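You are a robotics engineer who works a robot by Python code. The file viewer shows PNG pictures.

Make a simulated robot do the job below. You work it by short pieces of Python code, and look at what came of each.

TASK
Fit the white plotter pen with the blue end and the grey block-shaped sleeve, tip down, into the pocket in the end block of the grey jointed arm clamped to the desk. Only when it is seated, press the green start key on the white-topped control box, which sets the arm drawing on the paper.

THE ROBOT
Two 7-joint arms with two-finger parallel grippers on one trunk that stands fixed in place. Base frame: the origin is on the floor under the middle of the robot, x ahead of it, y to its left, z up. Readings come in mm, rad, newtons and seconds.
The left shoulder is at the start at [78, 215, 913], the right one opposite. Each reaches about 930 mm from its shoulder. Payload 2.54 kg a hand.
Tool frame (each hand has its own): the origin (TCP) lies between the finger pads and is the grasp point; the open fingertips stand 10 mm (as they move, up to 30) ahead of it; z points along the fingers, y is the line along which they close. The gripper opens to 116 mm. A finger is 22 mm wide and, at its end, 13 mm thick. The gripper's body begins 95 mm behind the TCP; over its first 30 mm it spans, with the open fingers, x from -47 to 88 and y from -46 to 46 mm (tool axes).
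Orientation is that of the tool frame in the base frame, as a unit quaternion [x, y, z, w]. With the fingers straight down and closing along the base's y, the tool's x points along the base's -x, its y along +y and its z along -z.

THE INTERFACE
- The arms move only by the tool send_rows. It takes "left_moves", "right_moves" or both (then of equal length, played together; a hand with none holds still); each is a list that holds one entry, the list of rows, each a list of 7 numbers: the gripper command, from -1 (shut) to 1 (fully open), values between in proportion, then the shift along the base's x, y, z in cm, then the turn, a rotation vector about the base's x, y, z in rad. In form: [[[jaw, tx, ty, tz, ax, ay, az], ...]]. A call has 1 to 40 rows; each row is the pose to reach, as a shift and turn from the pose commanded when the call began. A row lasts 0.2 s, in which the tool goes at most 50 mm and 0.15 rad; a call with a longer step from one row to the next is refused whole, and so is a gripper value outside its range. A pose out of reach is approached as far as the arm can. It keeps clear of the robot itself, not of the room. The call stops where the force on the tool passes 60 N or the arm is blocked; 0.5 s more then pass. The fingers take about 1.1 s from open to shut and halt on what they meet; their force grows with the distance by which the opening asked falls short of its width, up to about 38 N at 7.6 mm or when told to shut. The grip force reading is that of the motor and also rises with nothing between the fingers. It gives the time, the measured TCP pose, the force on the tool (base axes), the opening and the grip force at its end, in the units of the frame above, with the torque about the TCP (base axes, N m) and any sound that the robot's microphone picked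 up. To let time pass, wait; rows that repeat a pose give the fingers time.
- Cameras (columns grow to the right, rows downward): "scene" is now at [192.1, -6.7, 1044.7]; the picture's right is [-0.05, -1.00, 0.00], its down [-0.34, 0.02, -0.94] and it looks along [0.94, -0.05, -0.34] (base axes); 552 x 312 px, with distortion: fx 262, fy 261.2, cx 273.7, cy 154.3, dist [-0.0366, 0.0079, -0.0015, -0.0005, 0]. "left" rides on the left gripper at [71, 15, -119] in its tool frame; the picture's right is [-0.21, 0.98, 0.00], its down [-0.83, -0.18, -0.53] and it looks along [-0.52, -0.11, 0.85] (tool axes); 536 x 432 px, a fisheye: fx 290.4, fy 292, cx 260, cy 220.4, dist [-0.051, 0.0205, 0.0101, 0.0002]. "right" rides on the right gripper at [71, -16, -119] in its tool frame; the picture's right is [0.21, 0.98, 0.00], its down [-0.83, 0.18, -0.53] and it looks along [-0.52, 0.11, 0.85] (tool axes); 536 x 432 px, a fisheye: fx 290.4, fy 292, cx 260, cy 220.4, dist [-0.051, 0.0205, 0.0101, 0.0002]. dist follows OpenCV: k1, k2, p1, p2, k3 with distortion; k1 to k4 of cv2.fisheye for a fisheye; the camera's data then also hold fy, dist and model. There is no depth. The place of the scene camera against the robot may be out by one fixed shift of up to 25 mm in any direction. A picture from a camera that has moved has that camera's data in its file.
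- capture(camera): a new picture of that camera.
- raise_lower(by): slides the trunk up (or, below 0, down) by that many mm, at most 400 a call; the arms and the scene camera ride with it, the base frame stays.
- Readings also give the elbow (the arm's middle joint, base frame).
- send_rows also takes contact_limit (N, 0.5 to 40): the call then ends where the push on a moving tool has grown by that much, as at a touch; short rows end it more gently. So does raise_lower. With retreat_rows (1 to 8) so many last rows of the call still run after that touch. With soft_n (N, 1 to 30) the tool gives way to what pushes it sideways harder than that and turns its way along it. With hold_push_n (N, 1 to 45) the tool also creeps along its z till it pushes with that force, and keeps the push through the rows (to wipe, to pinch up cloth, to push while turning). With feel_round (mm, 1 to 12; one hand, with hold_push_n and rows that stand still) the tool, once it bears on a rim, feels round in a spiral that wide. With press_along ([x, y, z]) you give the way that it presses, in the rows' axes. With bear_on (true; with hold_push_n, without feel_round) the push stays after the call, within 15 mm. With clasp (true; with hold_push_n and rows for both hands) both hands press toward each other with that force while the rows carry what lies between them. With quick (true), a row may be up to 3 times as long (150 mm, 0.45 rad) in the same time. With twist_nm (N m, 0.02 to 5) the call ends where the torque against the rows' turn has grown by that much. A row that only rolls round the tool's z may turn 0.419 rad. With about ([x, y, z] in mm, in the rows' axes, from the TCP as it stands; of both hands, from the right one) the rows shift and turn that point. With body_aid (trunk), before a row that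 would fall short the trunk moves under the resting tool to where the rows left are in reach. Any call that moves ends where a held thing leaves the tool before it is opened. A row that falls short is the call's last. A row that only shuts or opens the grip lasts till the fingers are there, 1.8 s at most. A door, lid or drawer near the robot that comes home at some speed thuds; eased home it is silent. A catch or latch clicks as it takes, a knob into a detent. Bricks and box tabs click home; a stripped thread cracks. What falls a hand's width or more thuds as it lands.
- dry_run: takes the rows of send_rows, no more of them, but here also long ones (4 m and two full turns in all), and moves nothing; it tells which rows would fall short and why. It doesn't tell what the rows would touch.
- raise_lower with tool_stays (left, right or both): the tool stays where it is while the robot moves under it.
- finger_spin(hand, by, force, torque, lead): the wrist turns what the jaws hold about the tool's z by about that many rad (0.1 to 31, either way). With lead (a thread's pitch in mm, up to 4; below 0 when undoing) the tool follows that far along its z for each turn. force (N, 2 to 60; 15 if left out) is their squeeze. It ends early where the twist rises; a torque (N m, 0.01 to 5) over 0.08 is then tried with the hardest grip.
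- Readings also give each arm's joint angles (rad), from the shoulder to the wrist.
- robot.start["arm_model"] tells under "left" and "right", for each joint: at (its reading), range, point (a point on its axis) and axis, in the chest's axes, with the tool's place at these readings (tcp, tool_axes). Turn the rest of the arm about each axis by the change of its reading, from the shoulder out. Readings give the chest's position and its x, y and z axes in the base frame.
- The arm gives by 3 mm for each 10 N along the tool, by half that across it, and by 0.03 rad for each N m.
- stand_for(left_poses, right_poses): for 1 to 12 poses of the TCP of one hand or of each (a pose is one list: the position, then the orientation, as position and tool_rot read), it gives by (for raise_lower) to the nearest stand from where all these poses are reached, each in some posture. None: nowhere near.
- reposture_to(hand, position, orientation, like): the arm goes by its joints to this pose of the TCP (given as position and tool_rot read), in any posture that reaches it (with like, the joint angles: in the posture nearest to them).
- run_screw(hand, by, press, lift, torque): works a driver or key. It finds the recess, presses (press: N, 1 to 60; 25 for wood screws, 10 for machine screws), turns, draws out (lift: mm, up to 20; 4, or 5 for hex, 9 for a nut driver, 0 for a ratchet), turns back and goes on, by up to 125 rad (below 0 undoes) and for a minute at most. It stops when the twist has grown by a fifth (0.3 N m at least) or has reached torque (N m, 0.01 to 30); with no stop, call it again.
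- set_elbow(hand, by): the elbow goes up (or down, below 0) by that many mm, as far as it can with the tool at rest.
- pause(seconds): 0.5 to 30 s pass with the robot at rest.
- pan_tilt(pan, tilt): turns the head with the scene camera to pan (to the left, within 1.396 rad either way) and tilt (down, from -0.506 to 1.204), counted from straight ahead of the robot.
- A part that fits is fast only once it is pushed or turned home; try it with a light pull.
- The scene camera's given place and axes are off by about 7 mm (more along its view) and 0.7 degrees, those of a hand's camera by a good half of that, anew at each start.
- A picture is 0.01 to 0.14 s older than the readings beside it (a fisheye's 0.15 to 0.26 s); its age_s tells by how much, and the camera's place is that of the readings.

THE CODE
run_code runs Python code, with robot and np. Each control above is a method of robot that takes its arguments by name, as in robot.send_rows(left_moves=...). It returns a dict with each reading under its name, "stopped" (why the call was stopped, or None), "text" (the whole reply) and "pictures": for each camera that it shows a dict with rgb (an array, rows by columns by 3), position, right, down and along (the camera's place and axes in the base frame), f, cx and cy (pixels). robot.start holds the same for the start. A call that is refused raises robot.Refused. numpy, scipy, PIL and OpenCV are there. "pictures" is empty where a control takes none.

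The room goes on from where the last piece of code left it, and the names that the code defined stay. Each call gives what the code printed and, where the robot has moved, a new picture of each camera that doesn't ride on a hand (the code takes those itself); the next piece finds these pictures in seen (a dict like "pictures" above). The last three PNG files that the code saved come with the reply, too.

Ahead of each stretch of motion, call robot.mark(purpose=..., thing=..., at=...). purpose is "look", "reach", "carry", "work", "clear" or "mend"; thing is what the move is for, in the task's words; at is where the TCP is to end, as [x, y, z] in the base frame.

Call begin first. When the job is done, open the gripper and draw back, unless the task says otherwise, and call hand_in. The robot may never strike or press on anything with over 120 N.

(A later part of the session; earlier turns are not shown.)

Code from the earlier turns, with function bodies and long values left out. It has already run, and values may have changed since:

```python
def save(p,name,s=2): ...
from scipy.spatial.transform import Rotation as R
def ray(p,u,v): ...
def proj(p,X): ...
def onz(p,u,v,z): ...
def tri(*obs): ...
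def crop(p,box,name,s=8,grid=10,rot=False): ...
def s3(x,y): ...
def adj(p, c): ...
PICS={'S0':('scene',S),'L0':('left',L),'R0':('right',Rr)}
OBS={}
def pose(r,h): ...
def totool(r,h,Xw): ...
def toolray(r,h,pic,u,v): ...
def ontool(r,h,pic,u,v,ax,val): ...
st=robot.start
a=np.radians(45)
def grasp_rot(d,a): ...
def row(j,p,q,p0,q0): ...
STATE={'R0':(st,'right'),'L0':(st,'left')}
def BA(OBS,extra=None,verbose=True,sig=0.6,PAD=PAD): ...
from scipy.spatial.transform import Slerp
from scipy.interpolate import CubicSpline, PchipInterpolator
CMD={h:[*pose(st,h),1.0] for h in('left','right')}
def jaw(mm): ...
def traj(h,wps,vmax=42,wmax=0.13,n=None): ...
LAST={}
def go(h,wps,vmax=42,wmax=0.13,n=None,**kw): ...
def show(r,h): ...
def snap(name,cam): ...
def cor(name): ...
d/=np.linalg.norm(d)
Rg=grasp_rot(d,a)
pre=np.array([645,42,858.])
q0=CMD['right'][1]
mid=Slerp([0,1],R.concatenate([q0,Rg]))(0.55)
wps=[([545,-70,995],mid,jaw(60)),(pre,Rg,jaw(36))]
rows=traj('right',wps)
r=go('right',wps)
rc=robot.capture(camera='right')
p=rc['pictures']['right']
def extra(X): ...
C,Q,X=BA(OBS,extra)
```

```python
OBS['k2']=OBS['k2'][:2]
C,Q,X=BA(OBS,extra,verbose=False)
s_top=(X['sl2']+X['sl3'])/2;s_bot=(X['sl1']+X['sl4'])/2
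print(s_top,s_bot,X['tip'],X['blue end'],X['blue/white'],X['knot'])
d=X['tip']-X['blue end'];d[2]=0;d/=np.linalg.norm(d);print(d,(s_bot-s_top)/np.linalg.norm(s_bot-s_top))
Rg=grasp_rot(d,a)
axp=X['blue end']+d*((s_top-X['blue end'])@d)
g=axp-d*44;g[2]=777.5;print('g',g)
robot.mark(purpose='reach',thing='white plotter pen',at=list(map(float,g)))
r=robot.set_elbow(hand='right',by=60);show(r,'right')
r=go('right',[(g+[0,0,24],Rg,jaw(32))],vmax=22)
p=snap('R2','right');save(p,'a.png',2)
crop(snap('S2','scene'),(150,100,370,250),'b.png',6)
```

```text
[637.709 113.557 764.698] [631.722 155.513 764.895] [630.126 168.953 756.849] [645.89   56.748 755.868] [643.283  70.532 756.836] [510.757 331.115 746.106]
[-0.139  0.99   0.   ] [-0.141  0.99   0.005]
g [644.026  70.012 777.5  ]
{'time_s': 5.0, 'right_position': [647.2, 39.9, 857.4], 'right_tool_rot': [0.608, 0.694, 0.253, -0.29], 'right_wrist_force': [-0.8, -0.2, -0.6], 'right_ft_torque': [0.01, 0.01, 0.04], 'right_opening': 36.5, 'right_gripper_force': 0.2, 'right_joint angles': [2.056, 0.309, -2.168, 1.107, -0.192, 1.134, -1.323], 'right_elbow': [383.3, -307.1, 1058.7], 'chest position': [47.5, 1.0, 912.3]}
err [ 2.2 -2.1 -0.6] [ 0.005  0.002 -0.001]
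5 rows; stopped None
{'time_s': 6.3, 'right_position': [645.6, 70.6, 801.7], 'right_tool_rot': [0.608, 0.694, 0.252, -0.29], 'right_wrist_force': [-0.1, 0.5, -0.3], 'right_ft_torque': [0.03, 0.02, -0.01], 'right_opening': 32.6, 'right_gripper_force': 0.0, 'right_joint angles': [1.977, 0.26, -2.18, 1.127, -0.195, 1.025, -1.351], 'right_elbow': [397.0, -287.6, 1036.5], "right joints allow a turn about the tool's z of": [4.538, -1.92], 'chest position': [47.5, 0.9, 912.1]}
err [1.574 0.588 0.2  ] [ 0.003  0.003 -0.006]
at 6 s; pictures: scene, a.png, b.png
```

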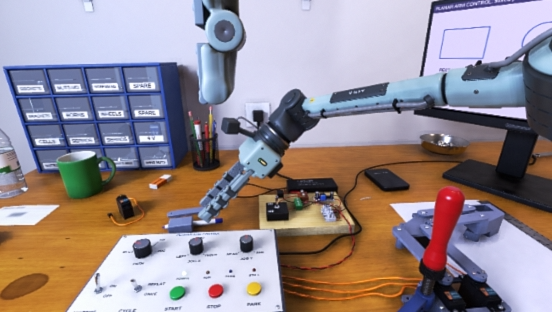

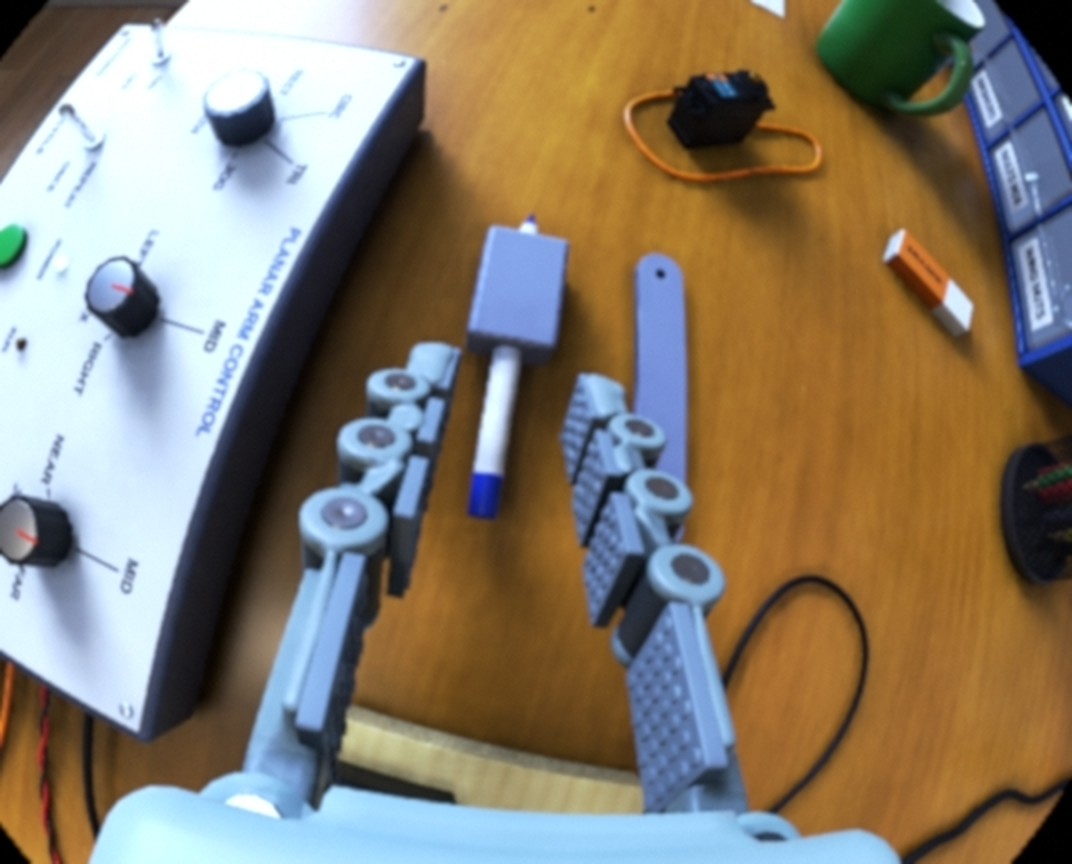

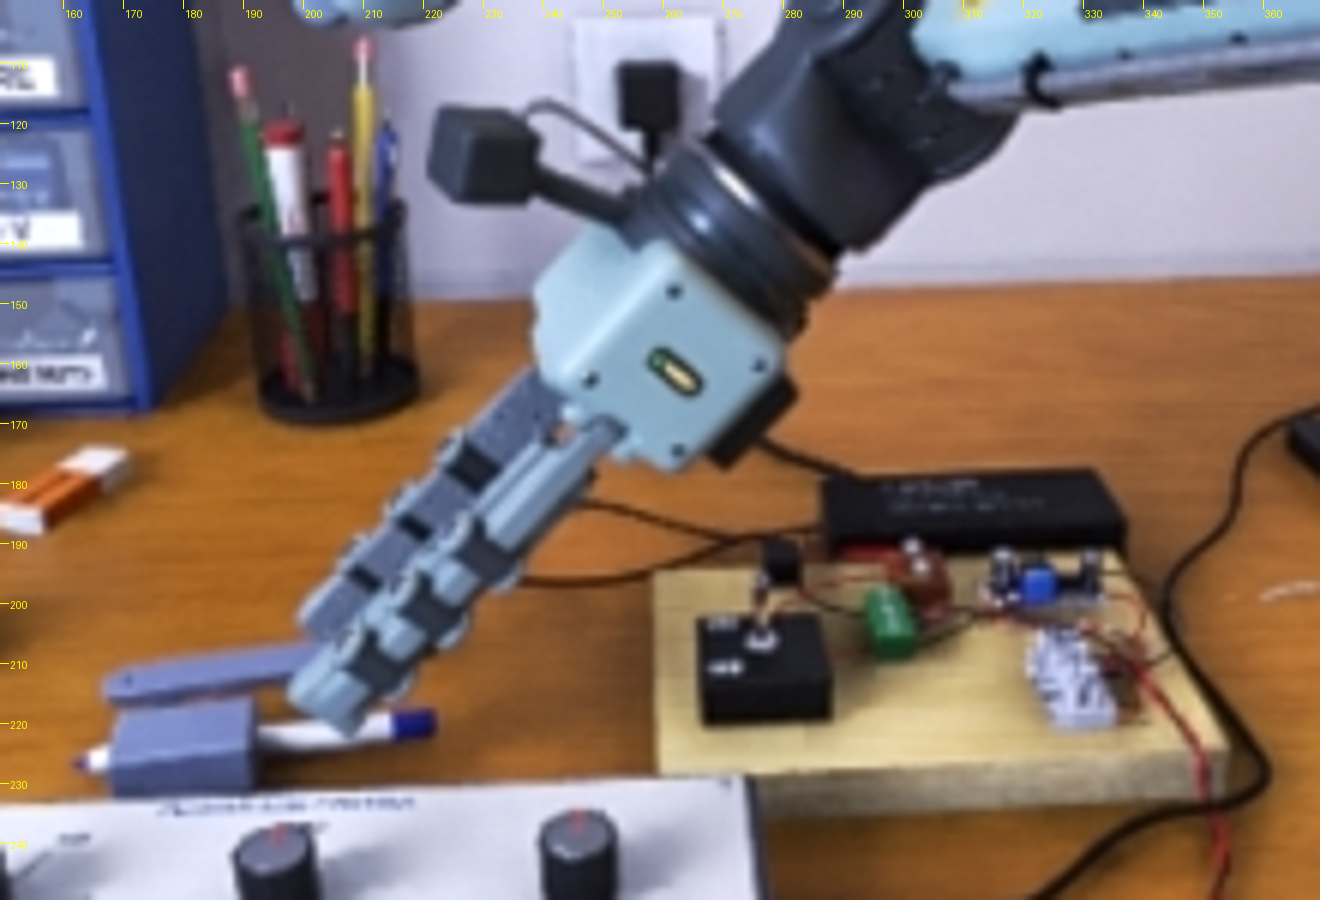

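```python
crop(PICS['R2'][1],(205,100,345,270),'a.png',7,5)
q=cor('S2')
for uv in[(270.5,177.5),(282.5,165.5),(261,178)]:
    print([ontool(r,'right',q,*uv,1,y).round(1) for y in(-30,-15,0)])
crop(PICS['R1'][1],(165,320,245,400),'b.png',8,5)
```

```text
[array([ -38.7,  -30. , -109.6]), array([ -45.6,  -15. , -106.5]), array([ -52.6,    0. , -103.3])]
[array([ -39.1,  -30. , -140.1]), array([ -46.1,  -15. , -138. ]), array([ -53.1,    0. , -136. ])]
[array([-26.1, -30. , -98. ]), array([-32.6, -15. , -94.4]), array([-39.1,   0. , -90.9])]
at 6 s; pictures: a.png, b.png
```

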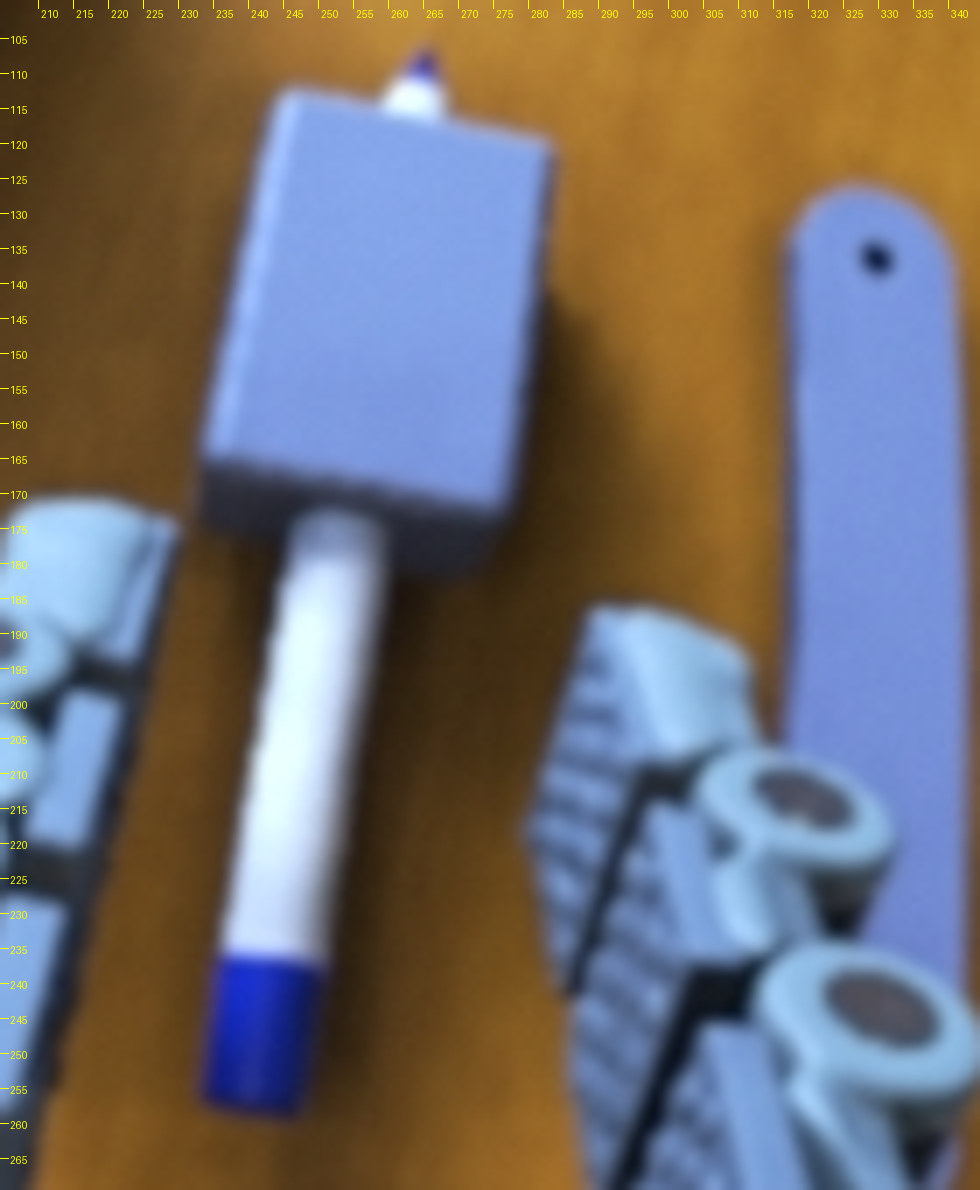

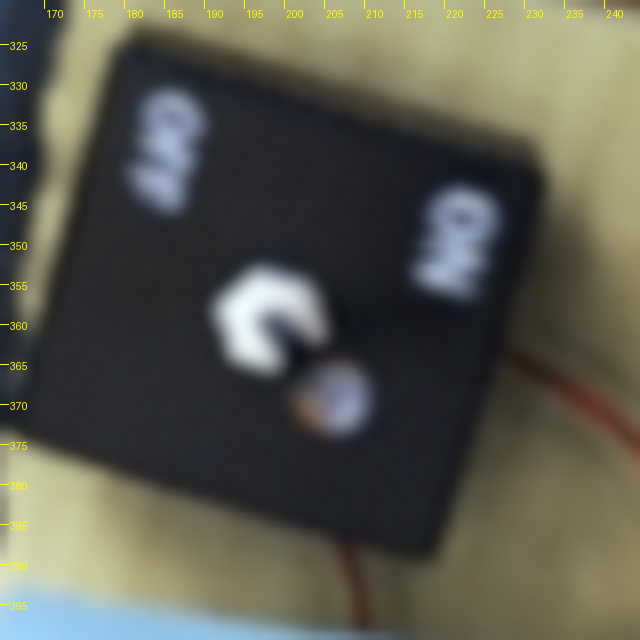

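```python
for k,u,v in [('blue/white',243.3,236.5),('blue end',240.4,258.3),('link hole2',329.8,136.4),('tip',265.7,106.7),
  ('sl1',244.7,111.7),('sl2',233,164.3),('sl3',277.3,172.3),('sl4',283.8,119.8),('k2',221.5,4),('k3',295.5,4),('led1',10.3,171.7)]:
    OBS[k].append(('R2',u,v))
OBS['switch']=[('R1',206,369.3),('R0',300.5,314),('S0',276.5,197)]
C,Q,X=BA(OBS,extra)
for k in['tip','blue end','blue/white','sl1','sl2','sl3','sl4']: print(k,totool(r,'right',X[k]))
print('switch at grasp',totool(r,'right',X['switch']+[0,0,24]))
print([ontool(r,'right',Q['R2'],u,v,0,10.2).round(1) for u,v in[(289,186),(230.3,173.7)]],ontool(r,'right',Q['R2'],279.3,218,0,-10.2))
```

```text
[[ 10.413 -12.1    11.194  -0.003   0.006   0.013]
 [  1.255  -1.115   0.594   0.003   0.004  -0.007]
 [  2.581  -2.514   3.426   0.007   0.003   0.002]] [  7.358 -15.556 -21.789 -39.301 -45.852 -62.795  10.276  58.162] pad rms 0.93669939767254
green [447.3  86.3 788.8] [('S0', [-0.1, -0.1]), ('L0', [-0.1, -0.1]), ('R0', [-0.1, 0.1]), ('R1', [0.0, -0.1])]
red [447.2  40.1 788.4] [('S0', [0.2, -0.0]), ('L0', [0.0, -0.0]), ('R0', [-0.2, -0.1]), ('R1', [0.0, -0.2])]
yellow [447.   -5.9 788.8] [('S0', [-0.2, 0.4]), ('L0', [0.1, -0.0]), ('R0', [-0.2, 0.5]), ('R1', [-0.2, 0.1])]
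blue/white [644.5  71.3 755. ] [('S0', [0.5, 0.2]), ('L0', [0.4, 0.2]), ('R0', [-0.0, -0.0]), ('R1', [0.3, -0.2]), ('R2', [-0.2, 0.1])]
blue end [646.9  57.6 754.1] [('S0', [0.2, 0.0]), ('L0', [0.5, 0.1]), ('R0', [0.5, -0.2]), ('R1', [0.1, -0.2]), ('R2', [-0.1, 0.3])]
link hole [705.7  74.3 749.5] [('S0', [0.3, 0.2]), ('L0', [-0.1, -0.1]), ('R0', [0.4, 0.5])]
link hole2 [686.2 168.2 749.6] [('S0', [0.3, 0.5]), ('L0', [0.1, 0.1]), ('R1', [-0.3, 0.1]), ('R2', [0.3, -0.2])]
tip [631.2 170.  755. ] [('S0', [0.1, -0.1]), ('L0', [0.4, 0.0]), ('R1', [0.1, 0.2]), ('R2', [-0.1, -0.1])]
sl1 [618.7 154.3 763.1] [('S0', [-0.4, 0.1]), ('L0', [-0.2, -0.4]), ('R1', [0.3, 0.6]), ('R2', [-0.1, -0.2])]
sl2 [624.1 112.2 762.9] [('S0', [-0.5, -0.5]), ('L0', [-0.8, -0.0]), ('R1', [0.1, -0.6]), ('R2', [-0.1, 0.3])]
sl3 [653.1 116.9 763. ] [('S0', [0.4, -0.2]), ('L0', [-0.2, -0.1]), ('R1', [-0.1, -0.2]), ('R2', [0.1, -0.1])]
sl4 [646.8 158.4 763.1] [('S0', [-0.1, 0.4]), ('L0', [-0.2, 0.2]), ('R1', [0.0, 0.4]), ('R2', [0.0, -0.4])]
box fr [569.4 -38.6 785.9] [('S0', [-0.9, -0.9]), ('L0', [-0.4, -0.1]), ('R0', [0.2, -0.8]), ('R1', [0.1, 0.2])]
box nr [415.1 -38.6 786.1] [('L0', [0.1, -0.0]), ('R0', [-0.1, -0.1])]
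paper [ 692.7 -304.3  744.4] [('S0', [-0.4, 0.3]), ('R0', [-0.3, -0.7]), ('L0', [0.2, 0.7])]
scr1 [ 531.4 -231.4  800.1] [('S0', [-0.2, -0.0]), ('R0', [-0.2, -0.2])]
scr2 [ 532.1 -277.5  800.1] [('S0', [0.2, -0.1]), ('R0', [0.1, 0.1])]
scr3 [ 572.  -296.3  800.2] [('S0', [0.1, 0.1]), ('R0', [0.0, 0.1])]
shaft [ 436.9 -285.9  798.5] [('S0', [0.1, 0.2]), ('R0', [0.1, -0.1]), ('L0', [-0.0, 0.8])]
knot [511.3 332.7 744.3] [('S0', [0.0, -0.3]), ('R0', [0.3, 0.4]), ('R1', [-0.3, -0.1])]
clip [ 720.6 -260.6  745.2] [('S0', [-0.1, -0.3]), ('R0', [0.2, -0.0]), ('L0', [-0.3, -0.1])]
scrA [ 552.1 -388.8  801.5] [('S0', [0.0, -0.0]), ('L0', [0.0, -0.0])]
paper2 [ 393.6 -300.8  744.4] [('L0', [0.3, -0.3]), ('R0', [-0.2, 0.1])]
led1 [479.9  55.3 786.5] [('L0', [0.4, -0.1]), ('R1', [0.7, 0.1]), ('R0', [-0.5, -0.2]), ('S0', [0.0, -0.1]), ('R2', [-0.7, -0.1])]
led2 [479.2  25.1 786.7] [('L0', [-0.1, 0.0]), ('R1', [0.0, -0.1]), ('S0', [0.1, 0.0])]
led3 [479.3  -6.2 786.9] [('L0', [-0.1, -0.2]), ('R1', [0.1, -0.1]), ('S0', [0.1, -0.2])]
k2 [546.  302.7 744.3] [('R1', [-0.2, 0.5]), ('R0', [0.3, 0.1]), ('R2', [0.2, -0.2])]
k3 [620.8 342.5 744.5] [('R1', [-0.1, 0.4]), ('R0', [0.3, 0.2]), ('S0', [-0.3, 0.1]), ('R2', [0.1, 0.2])]
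switch [648.  -49.9 801.3] [('R1', [-0.0, -0.4]), ('R0', [-0.6, 0.4]), ('S0', [0.4, -0.0])]
tip [ 37.659  -0.931 104.188]
blue end [-42.995  -0.287  24.291]
blue/white [-32.555  -0.873  33.549]
sl1 [ 33.508 -15.469  88.627]
sl2 [  3.501 -15.66   58.611]
sl3 [ 4.205 13.65  59.102]
sl4 [33.81  12.983 88.768]
switch at grasp [ -67.601  -13.723 -101.569]
[array([10.2, 16.9, 27.1]), array([ 10.2, -15.7,  27.8])] [-10.2    16.513  26.228]
at 6 s; pictures: none, as the robot has not moved
```

```python
g2=g+[-0.7,0.3,0];g2[2]=773.0
robot.mark(purpose='reach',thing='white plotter pen',at=list(map(float,g2)))
r=go('right',[(g2,Rg,jaw(24))],vmax=8,contact_limit=3)
if not r['stopped']:
    r=robot.send_rows(right_moves=[[[-1,0,0,0,0,0,0]]]);CMD['right'][2]=-1;LAST['r']=r;show(r,'right');print(r['stopped'])
p=snap('R3','right');crop(p,(170,70,370,290),'a.png',5)
crop(snap('S3','scene'),(150,150,310,250),'b.png',7)
```

```text
6 rows; stopped stopped in row 6 (right hand): the force on the tool changed by as much as was asked; the commanded pose now lies on the row's line, as far along as the tool got
{'time_s': 8.2, 'right_position': [646.0, 69.3, 779.5], 'right_tool_rot': [0.606, 0.696, 0.252, -0.291], 'right_wrist_force': [-0.4, 0.6, 0.3], 'right_ft_torque': [0.01, -0.03, 0.02], 'right_opening': 24.1, 'right_gripper_force': 0.1, 'right_joint angles': [1.936, 0.267, -2.173, 1.133, -0.215, 1.002, -1.375], 'right_elbow': [401.1, -291.7, 1025.3], "right joints allow a turn about the tool's z of": [4.538, -1.92], 'chest position': [47.5, 1.0, 912.1]}
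err [0. 0. 0.] [0. 0. 0.]
at 8 s; pictures: scene, a.png, b.png
```

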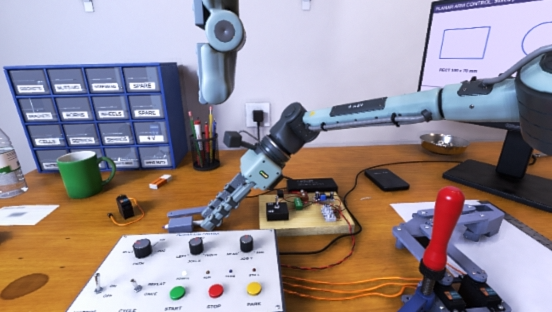

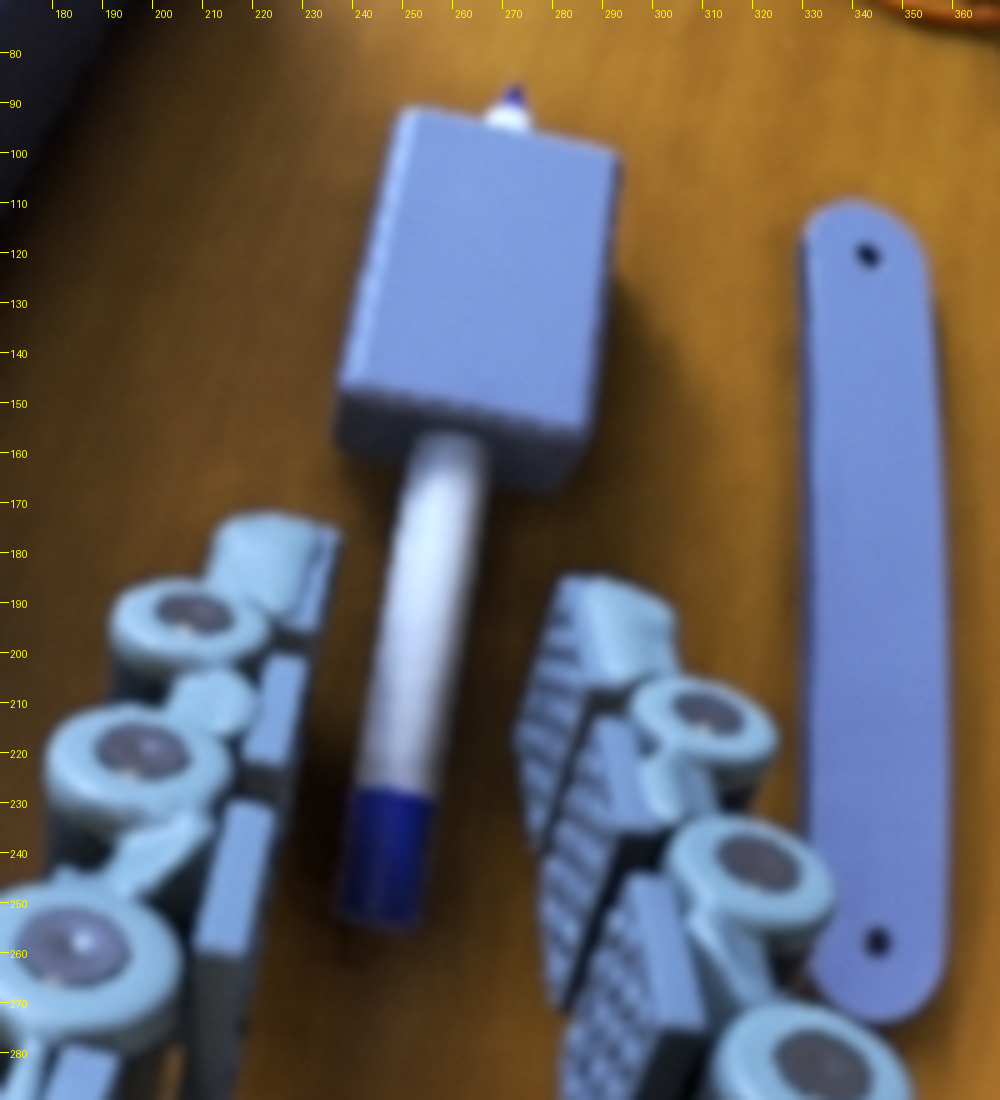

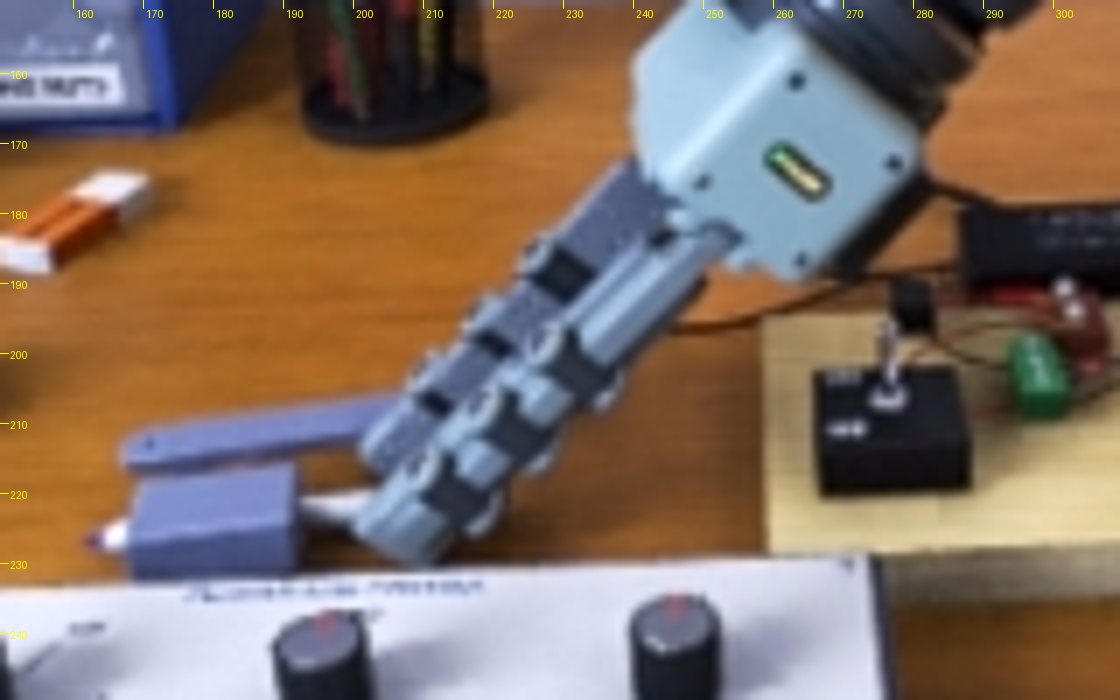

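```python
print(r['text'])
for k,u,v in [('blue/white',248.5,227.3),('blue end',245.3,254.6),('link hole2',343.2,120.4),('link hole',345,258),('tip',272.8,86),
  ('sl1',249.8,90.3),('sl2',237.3,146),('sl3',287.5,155.3),('sl4',293.8,99.5)]:
    OBS[k].append(('R3',u,v))
C,Q,X=BA(OBS,extra,verbose=False);print(C)
for k in['tip','blue end','blue/white','sl1','sl2','sl3','sl4','link hole','link hole2','knot']: print(k,X[k],totool(r,'right',X[k]))
print([ontool(r,'right',Q['R3'],u,v,0,10.2).round(1) for u,v in[(282,184.3),(237.8,175.3)]],ontool(r,'right',Q['R3'],272,217,0,-10.2))
# fingertip from the scene camera
for n,rr,uvs in[('S3',r,[(209.5,230.7),(200.3,224.5)])]:
    for uv in uvs: print([ontool(rr,'right',Q[n],*uv,1,y).round(1) for y in(-25,-18,-12)])
crop(PICS['R3'][1],(220,170,320,270),'a.png',10,5)
```

```text
time_s: 8.2
left_position: [327.6, 65.5, 1047.7]
left_tool_rot: [0.0, 1.0, -0.001, 0.0]
left_wrist_force: [-0.2, -0.6, 0.1]
left_ft_torque: [0.03, 0.02, -0.02]
left_opening: 115.9
left_gripper_force: 0.0
left_joint angles: [2.278, 0.499, -1.23, 1.761, -0.747, 2.012, -1.567]
left_elbow: [314.8, 367.2, 1122.1]
right_position: [646.0, 69.3, 779.5]
right_tool_rot: [0.606, 0.696, 0.252, -0.291]
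right_wrist_force: [-0.4, 0.6, 0.3]
right_ft_torque: [0.01, -0.03, 0.02]
right_opening: 24.1
right_gripper_force: 0.1
right_joint angles: [1.936, 0.267, -2.173, 1.133, -0.215, 1.002, -1.375]
right_elbow: [401.1, -291.7, 1025.3]
right joints allow a turn about the tool's z of: [4.538, -1.92]
trunk travel left (down, up): [-149.0, 140.0]
chest position: [47.5, 1.0, 912.1]
chest axes: [[1.0, 0.0, 0.0001], [0.0, 1.0, 0.0], [-0.0001, 0.0, 1.0]]
head pan, tilt: [-0.054, 0.351]
stopped in row 6 (right hand): the force on the tool changed by as much as was asked; the commanded pose now lies on the row's line, as far along as the tool got
[[ 10.222 -11.742  11.481  -0.002   0.007   0.013]
 [  1.392  -1.363   0.989   0.003   0.003  -0.006]
 [  2.684  -2.757   3.813   0.007   0.002   0.002]]
tip [630.919 169.397 755.46 ] [54.132 -1.039 88.844]
blue end [646.917  57.003 754.103] [-26.706  -0.745   9.126]
blue/white [644.326  71.11  755.115] [-15.906  -1.361  18.597]
sl1 [618.446 153.572 763.205] [ 49.804 -15.597  73.504]
sl2 [623.993 111.8   763.069] [ 20.059 -15.883  43.657]
sl3 [652.848 116.495 763.148] [20.617 13.345 44.028]
sl4 [646.683 157.768 763.237] [50.04 12.95 73.62]
link hole [705.802  72.987 749.565] [-24.444  59.794  17.696]
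link hole2 [685.944 167.672 749.651] [43.519 53.229 86.234]
knot [511.285 331.576 744.413] [170.809 -97.058 222.648]
[array([10.2, 11.3, 25.2]), array([ 10.2, -12.5,  25.4])] [-10.2    10.731  24.747]
[array([-11.9, -25. ,  29.7]), array([-15. , -18. ,  33.6]), array([-17.6, -12. ,  37. ])]
[array([ 10. , -25. ,  29.1]), array([  7.2, -18. ,  33. ]), array([  4.9, -12. ,  36.4])]
at 8 s; pictures: a.png
```

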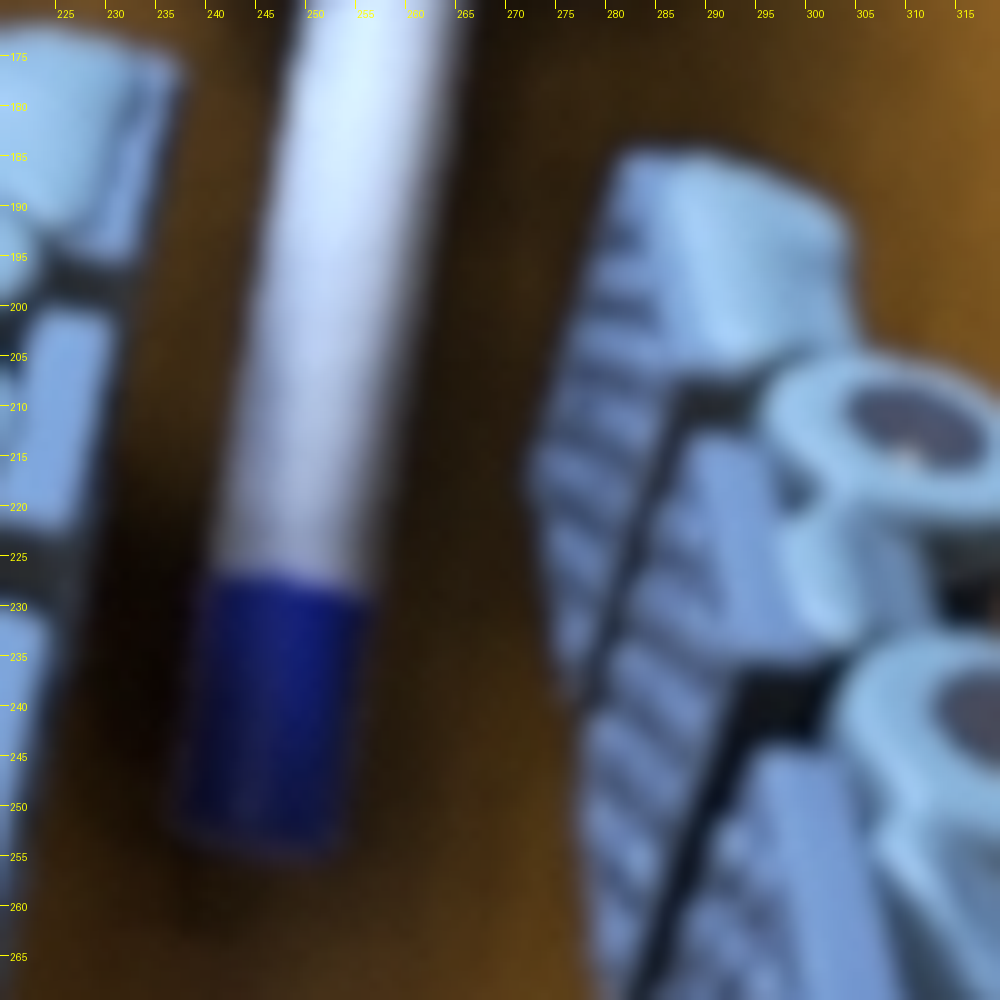

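```python
r=robot.pause(seconds=1.0);LAST['r']=r;show(r,'right');print(r['left_wrist_force'])
pl=snap('L3','left');crop(pl,(230,215,360,310),'a.png',9,5)
acc=np.mean([robot.capture(camera='scene')['pictures']['scene']['rgb'].astype(float) for i in range(6)],0)
ps=snap('S3','scene');ps['rgb']=acc.astype(np.uint8)
crop(ps,(155,180,255,240),'b.png',13,5)
```

```text
{'time_s': 9.2, 'right_position': [646.0, 69.3, 779.5], 'right_tool_rot': [0.606, 0.696, 0.252, -0.29], 'right_wrist_force': [0.2, -1.0, -0.3], 'right_mean force': [0.03, -0.21, 0.5], 'right_ft_torque': [-0.01, 0.03, 0.02], 'right_opening': 24.1, 'right_gripper_force': 0.0, 'right_joint angles': [1.936, 0.267, -2.173, 1.134, -0.215, 1.002, -1.375], 'right_elbow': [401.1, -291.7, 1025.3], 'chest position': [47.5, 1.0, 912.1]}
err [0. 0. 0.] [-0.001 -0.001 -0.001]
[0.0, -0.4, 0.2]
at 9 s; pictures: scene, a.png, b.png
```

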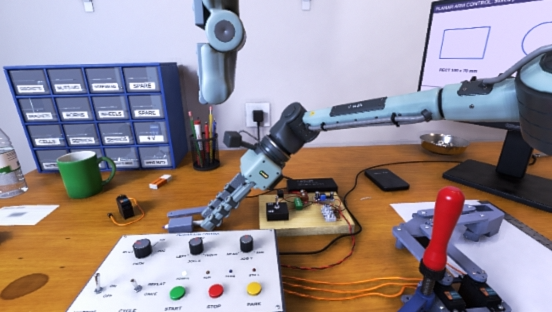

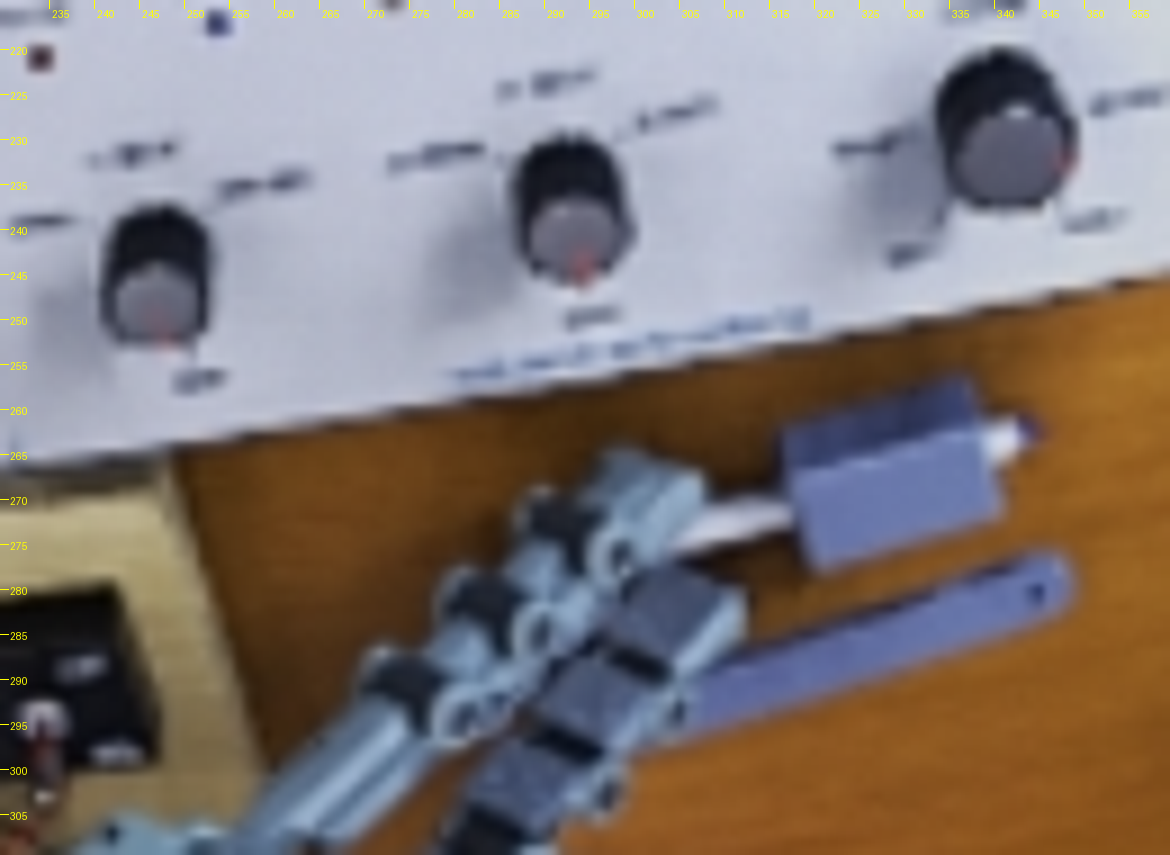

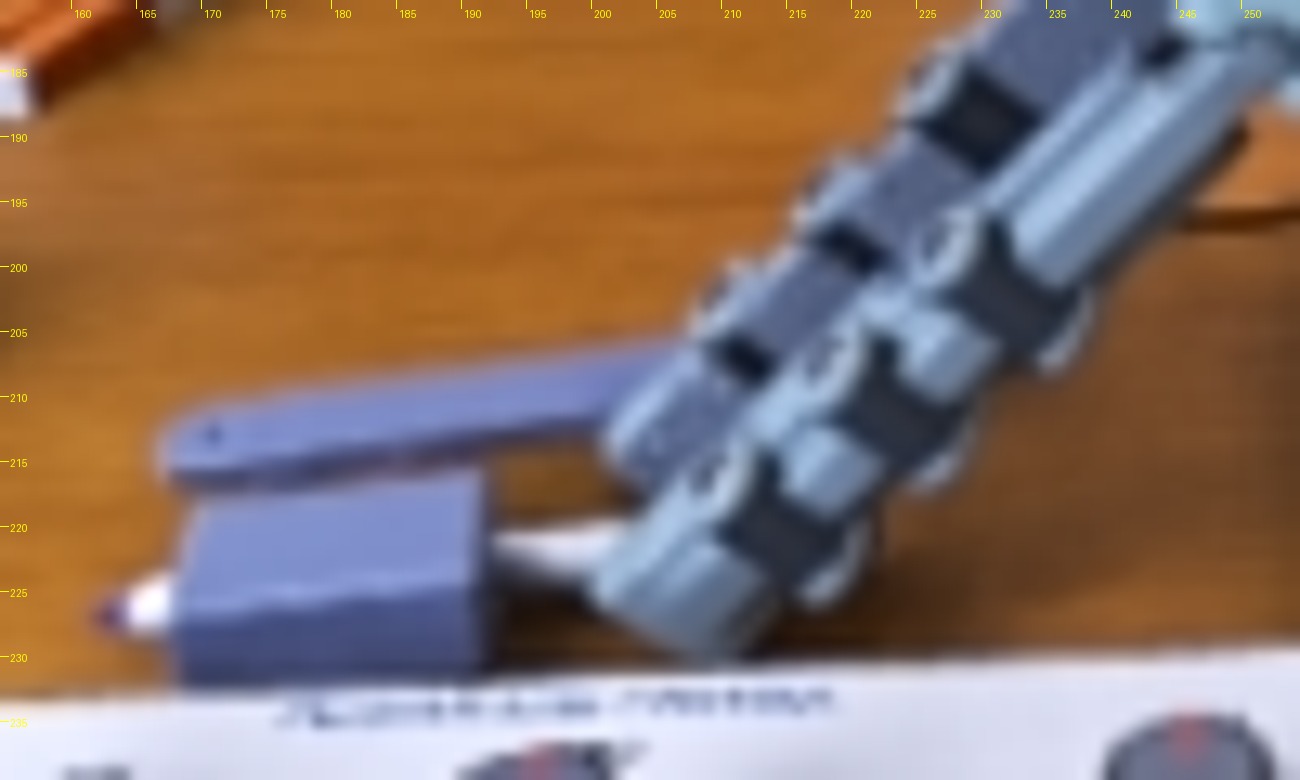

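```python
r3=r
OBS['dn1']=[('R3',208.3,192.3),('S3',208.8,216),('L3',298.2,276.4)]
OBS['dn2']=[('R3',198,219.7),('S3',217.7,207),('L3',289.7,285)]
OBS['dn3']=[('R3',184,259),('S3',226.7,198.2),('L3',281,294.2)]
OBS['df1']=[('R3',311.2,212.4),('L3',305,293.3)]
OBS['df2']=[('R3',321.3,242.6),('L3',296.7,302.4)]
for k,u,v in[('link hole2',170.8,212.9),('tip',161.7,227),('sl3',191.7,215.7),('sl1',167.5,227),('sl2',191.5,224.5)]: OBS[k].append(('S3',u,v))
for k,u,v in[('link hole2',344.6,280.3),('tip',345.3,262),('sl3',320.4,278.2),('sl4',341.2,271.7),('led2',253.6,217),('led3',233.9,220.9)]: OBS[k].append(('L3',u,v))
extra0=extra
def extra1(X):
    T={k:totool(r3,'right',X[k]) for k in('dn1','dn2','dn3','df1','df2')}
    e=[]
    for i in'12': e+=list((T['dn'+i]*[1,-1,1]-T['df'+i])/.4)
    e+=[(T['dn1'][0]-T['dn2'][0])/.7]
    return extra0(X)+e
C,Q,X=BA(OBS,extra1,verbose=False);print(C)
for k in['tip','blue end','blue/white','sl1','sl2','sl3','sl4','link hole','link hole2','knot','dn1','dn2','dn3','df1','df2']: print(k,X[k],totool(r,'right',X[k]),[(n,(proj(Q[n],X[k])[0]-[u,v]).round(1).tolist()) for n,u,v in OBS[k] if n[1]=='3'])
print([ontool(r,'right',Q['R3'],u,v,0,10.2).round(1) for u,v in[(282,184.3),(237.8,175.3)]],ontool(r,'right',Q['R3'],272,217,0,-10.2))
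print(ontool(r,'right',Q['S3'],200.3,213.2,1,12),ontool(r,'right',Q['L3'],312.4,281,1,16),ontool(r,'right',Q['L3'],303.5,277,1,12))
```

```text
[[ 10.308 -11.793  11.591  -0.002   0.008   0.013]
 [  1.422  -1.506   1.065   0.002   0.003  -0.006]
 [  2.578  -2.899   3.937   0.007   0.002   0.001]]
tip [630.688 168.914 755.894] [54.25  -1.415 88.145] [('R3', [0.0, 0.4]), ('S3', [-0.4, -0.3]), ('L3', [0.4, -0.0])]
blue end [646.704  56.987 754.479] [-26.417  -0.983   8.906] [('R3', [-0.1, -0.6])]
blue/white [644.109  71.062 755.511] [-15.611  -1.613  18.327] [('R3', [-0.0, 0.4])]
sl1 [618.275 153.2   763.602] [ 49.953 -15.881  72.891] [('R3', [0.3, -0.2]), ('S3', [-0.4, -0.1])]
sl2 [623.818 111.564 763.461] [ 20.259 -16.131  43.184] [('R3', [-0.1, 0.2]), ('S3', [-0.7, -0.2])]
sl3 [652.585 116.29  763.582] [20.862 13.012 43.592] [('R3', [0.1, 0.1]), ('S3', [-0.0, -0.1]), ('L3', [-0.0, -0.2])]
sl4 [646.416 157.505 763.59 ] [50.229 12.584 73.158] [('R3', [-0.1, -0.1]), ('L3', [-0.2, 0.1])]
link hole [705.292  72.943 750.164] [-24.006  59.248  17.399] [('R3', [0.0, -0.2])]
link hole2 [685.513 167.267 750.252] [43.798 52.664 85.572] [('R3', [0.0, -0.1]), ('S3', [0.5, 0.3]), ('L3', [0.2, -0.0])]
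knot [511.164 331.075 744.738] [171.06  -97.431 221.723] []
dn1 [620.184  75.029 781.74 ] [  8.083 -24.781   4.986] [('R3', [0.1, -0.1]), ('S3', [0.5, 0.2]), ('L3', [-0.0, -0.2])]
dn2 [622.12   57.954 798.819] [  8.099 -25.23  -19.237] [('R3', [-0.1, 0.0]), ('S3', [0.4, 0.2]), ('L3', [-0.0, 0.1])]
dn3 [624.066  40.95  815.562] [  7.925 -25.659 -43.176] [('R3', [0.0, -0.1]), ('S3', [0.3, -0.0]), ('L3', [-0.1, -0.0])]
df1 [669.255  81.824 781.629] [ 8.004 24.758  5.015] [('R3', [0.0, -0.1]), ('L3', [-0.3, 0.3])]
df2 [672.176  64.794 798.76 ] [  7.992  25.292 -19.311] [('R3', [-0.1, -0.1]), ('L3', [0.2, 0.2])]
[array([10.2, 11.1, 25.6]), array([ 10.2, -12.7,  25.7])] [-10.2    10.526  25.079]
[11.727 12.    28.789] [ 8.466 16.    32.51 ] [-12.005  12.     31.028]
at 9 s; pictures: none, as the robot has not moved
```

```python
for n,h,uvs in[('R0','right',[(101.3,195,-1),(73,225.5,-1),(403,251,1),(424,285,1)]),('L0','left',[(107,249.5,-1),(86,284.5,-1),(411,194.5,1),(439,225.5,1)])]:
    for u,v,sg in uvs: print(n,[ontool(st,h,Q[n],u,v,1,sg*y).round(1) for y in(69,70.7,72)])
for uv in[(208.8,216),(218.7,224.5),(217.7,207),(227,215.7),(226.7,198.2),(236.3,206.5)]:
    print(uv,ontool(r,'right',Q['S3'],*uv,1,-24.8))
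print(proj(Q['S3'],pose(r,'right')[0]+pose(r,'right')[1].apply([[x,y,z] for y in(-25,-12,12,25) for x,z in[(11,30),(-11,30)]])))
```

```text
R0 [array([ 11.1, -69. , -18.6]), array([  9.2, -70.7, -15.5]), array([  7.8, -72. , -13.2])]
R0 [array([ 11.6, -69. , -43. ]), array([  9.7, -70.7, -40.7]), array([  8.2, -72. , -39. ])]
R0 [array([ 11.1,  69. , -18.3]), array([  9.9,  70.7, -16.3]), array([  8.9,  72. , -14.7])]
R0 [array([ 11.8,  69. , -42.5]), array([ 10.6,  70.7, -41. ]), array([  9.7,  72. , -39.9])]
L0 [array([ 11.3, -69. , -19.3]), array([ 10.2, -70.7, -17.4]), array([  9.3, -72. , -15.9])]
L0 [array([ 11.3, -69. , -43.3]), array([ 10.1, -70.7, -41.9]), array([  9.2, -72. , -40.8])]
L0 [array([ 10.9,  69. , -17.9]), array([  9. ,  70.7, -14.7]), array([  7.4,  72. , -12.2])]
L0 [array([ 11.7,  69. , -42.5]), array([  9.7,  70.7, -40.1]), array([  8.2,  72. , -38.3])]
(208.8, 216) [  9.116 -24.8     5.22 ]
(218.7, 224.5) [-16.916 -24.8     8.541]
(217.7, 207) [  8.737 -24.8   -18.889]
(227, 215.7) [-16.543 -24.8   -15.115]
(226.7, 198.2) [  7.953 -24.8   -42.47 ]
(236.3, 206.5) [-17.064 -24.8   -40.181]
[[199.12  224.766]
 [208.627 230.767]
 [199.514 220.749]
 [208.787 226.676]
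 [200.196 213.818]
 [209.066 219.608]
 [200.542 210.304]
 [209.209 216.021]]
at 9 s; pictures: none, as the robot has not moved
```

```python
CMD['right']=[np.array([643.4,70.3,779.5]),Rg,jaw(24)]
r=robot.send_rows(right_moves=[[[jaw(20),0,0,0.07,0,0,0],[-1,0,0,0.07,0,0,0]]]);CMD['right'][2]=-1;CMD['right'][0][2]+=.7;LAST['r']=r;show(r,'right');print(r['stopped'])
p=snap('R4','right');crop(p,(170,70,370,290),'a.png',5)
crop(snap('S4','scene'),(155,180,255,240),'b.png',12,5)
```

```text
{'time_s': 10.8, 'right_position': [645.9, 69.1, 780.0], 'right_tool_rot': [0.606, 0.696, 0.252, -0.29], 'right_wrist_force': [-0.3, -0.2, 0.8], 'right_ft_torque': [0.02, -0.04, -0.01], 'right_opening': 9.1, 'right_gripper_force': 38.5, 'right_joint angles': [1.937, 0.267, -2.173, 1.134, -0.215, 1.004, -1.374], 'right_elbow': [401.1, -291.7, 1025.3], "right joints allow a turn about the tool's z of": [4.538, -1.92], 'chest position': [47.5, 1.0, 912.1]}
err [ 2.5 -1.2 -0.2] [ 0.003  0.001 -0.001]
None
at 11 s; pictures: scene, a.png, b.png
```

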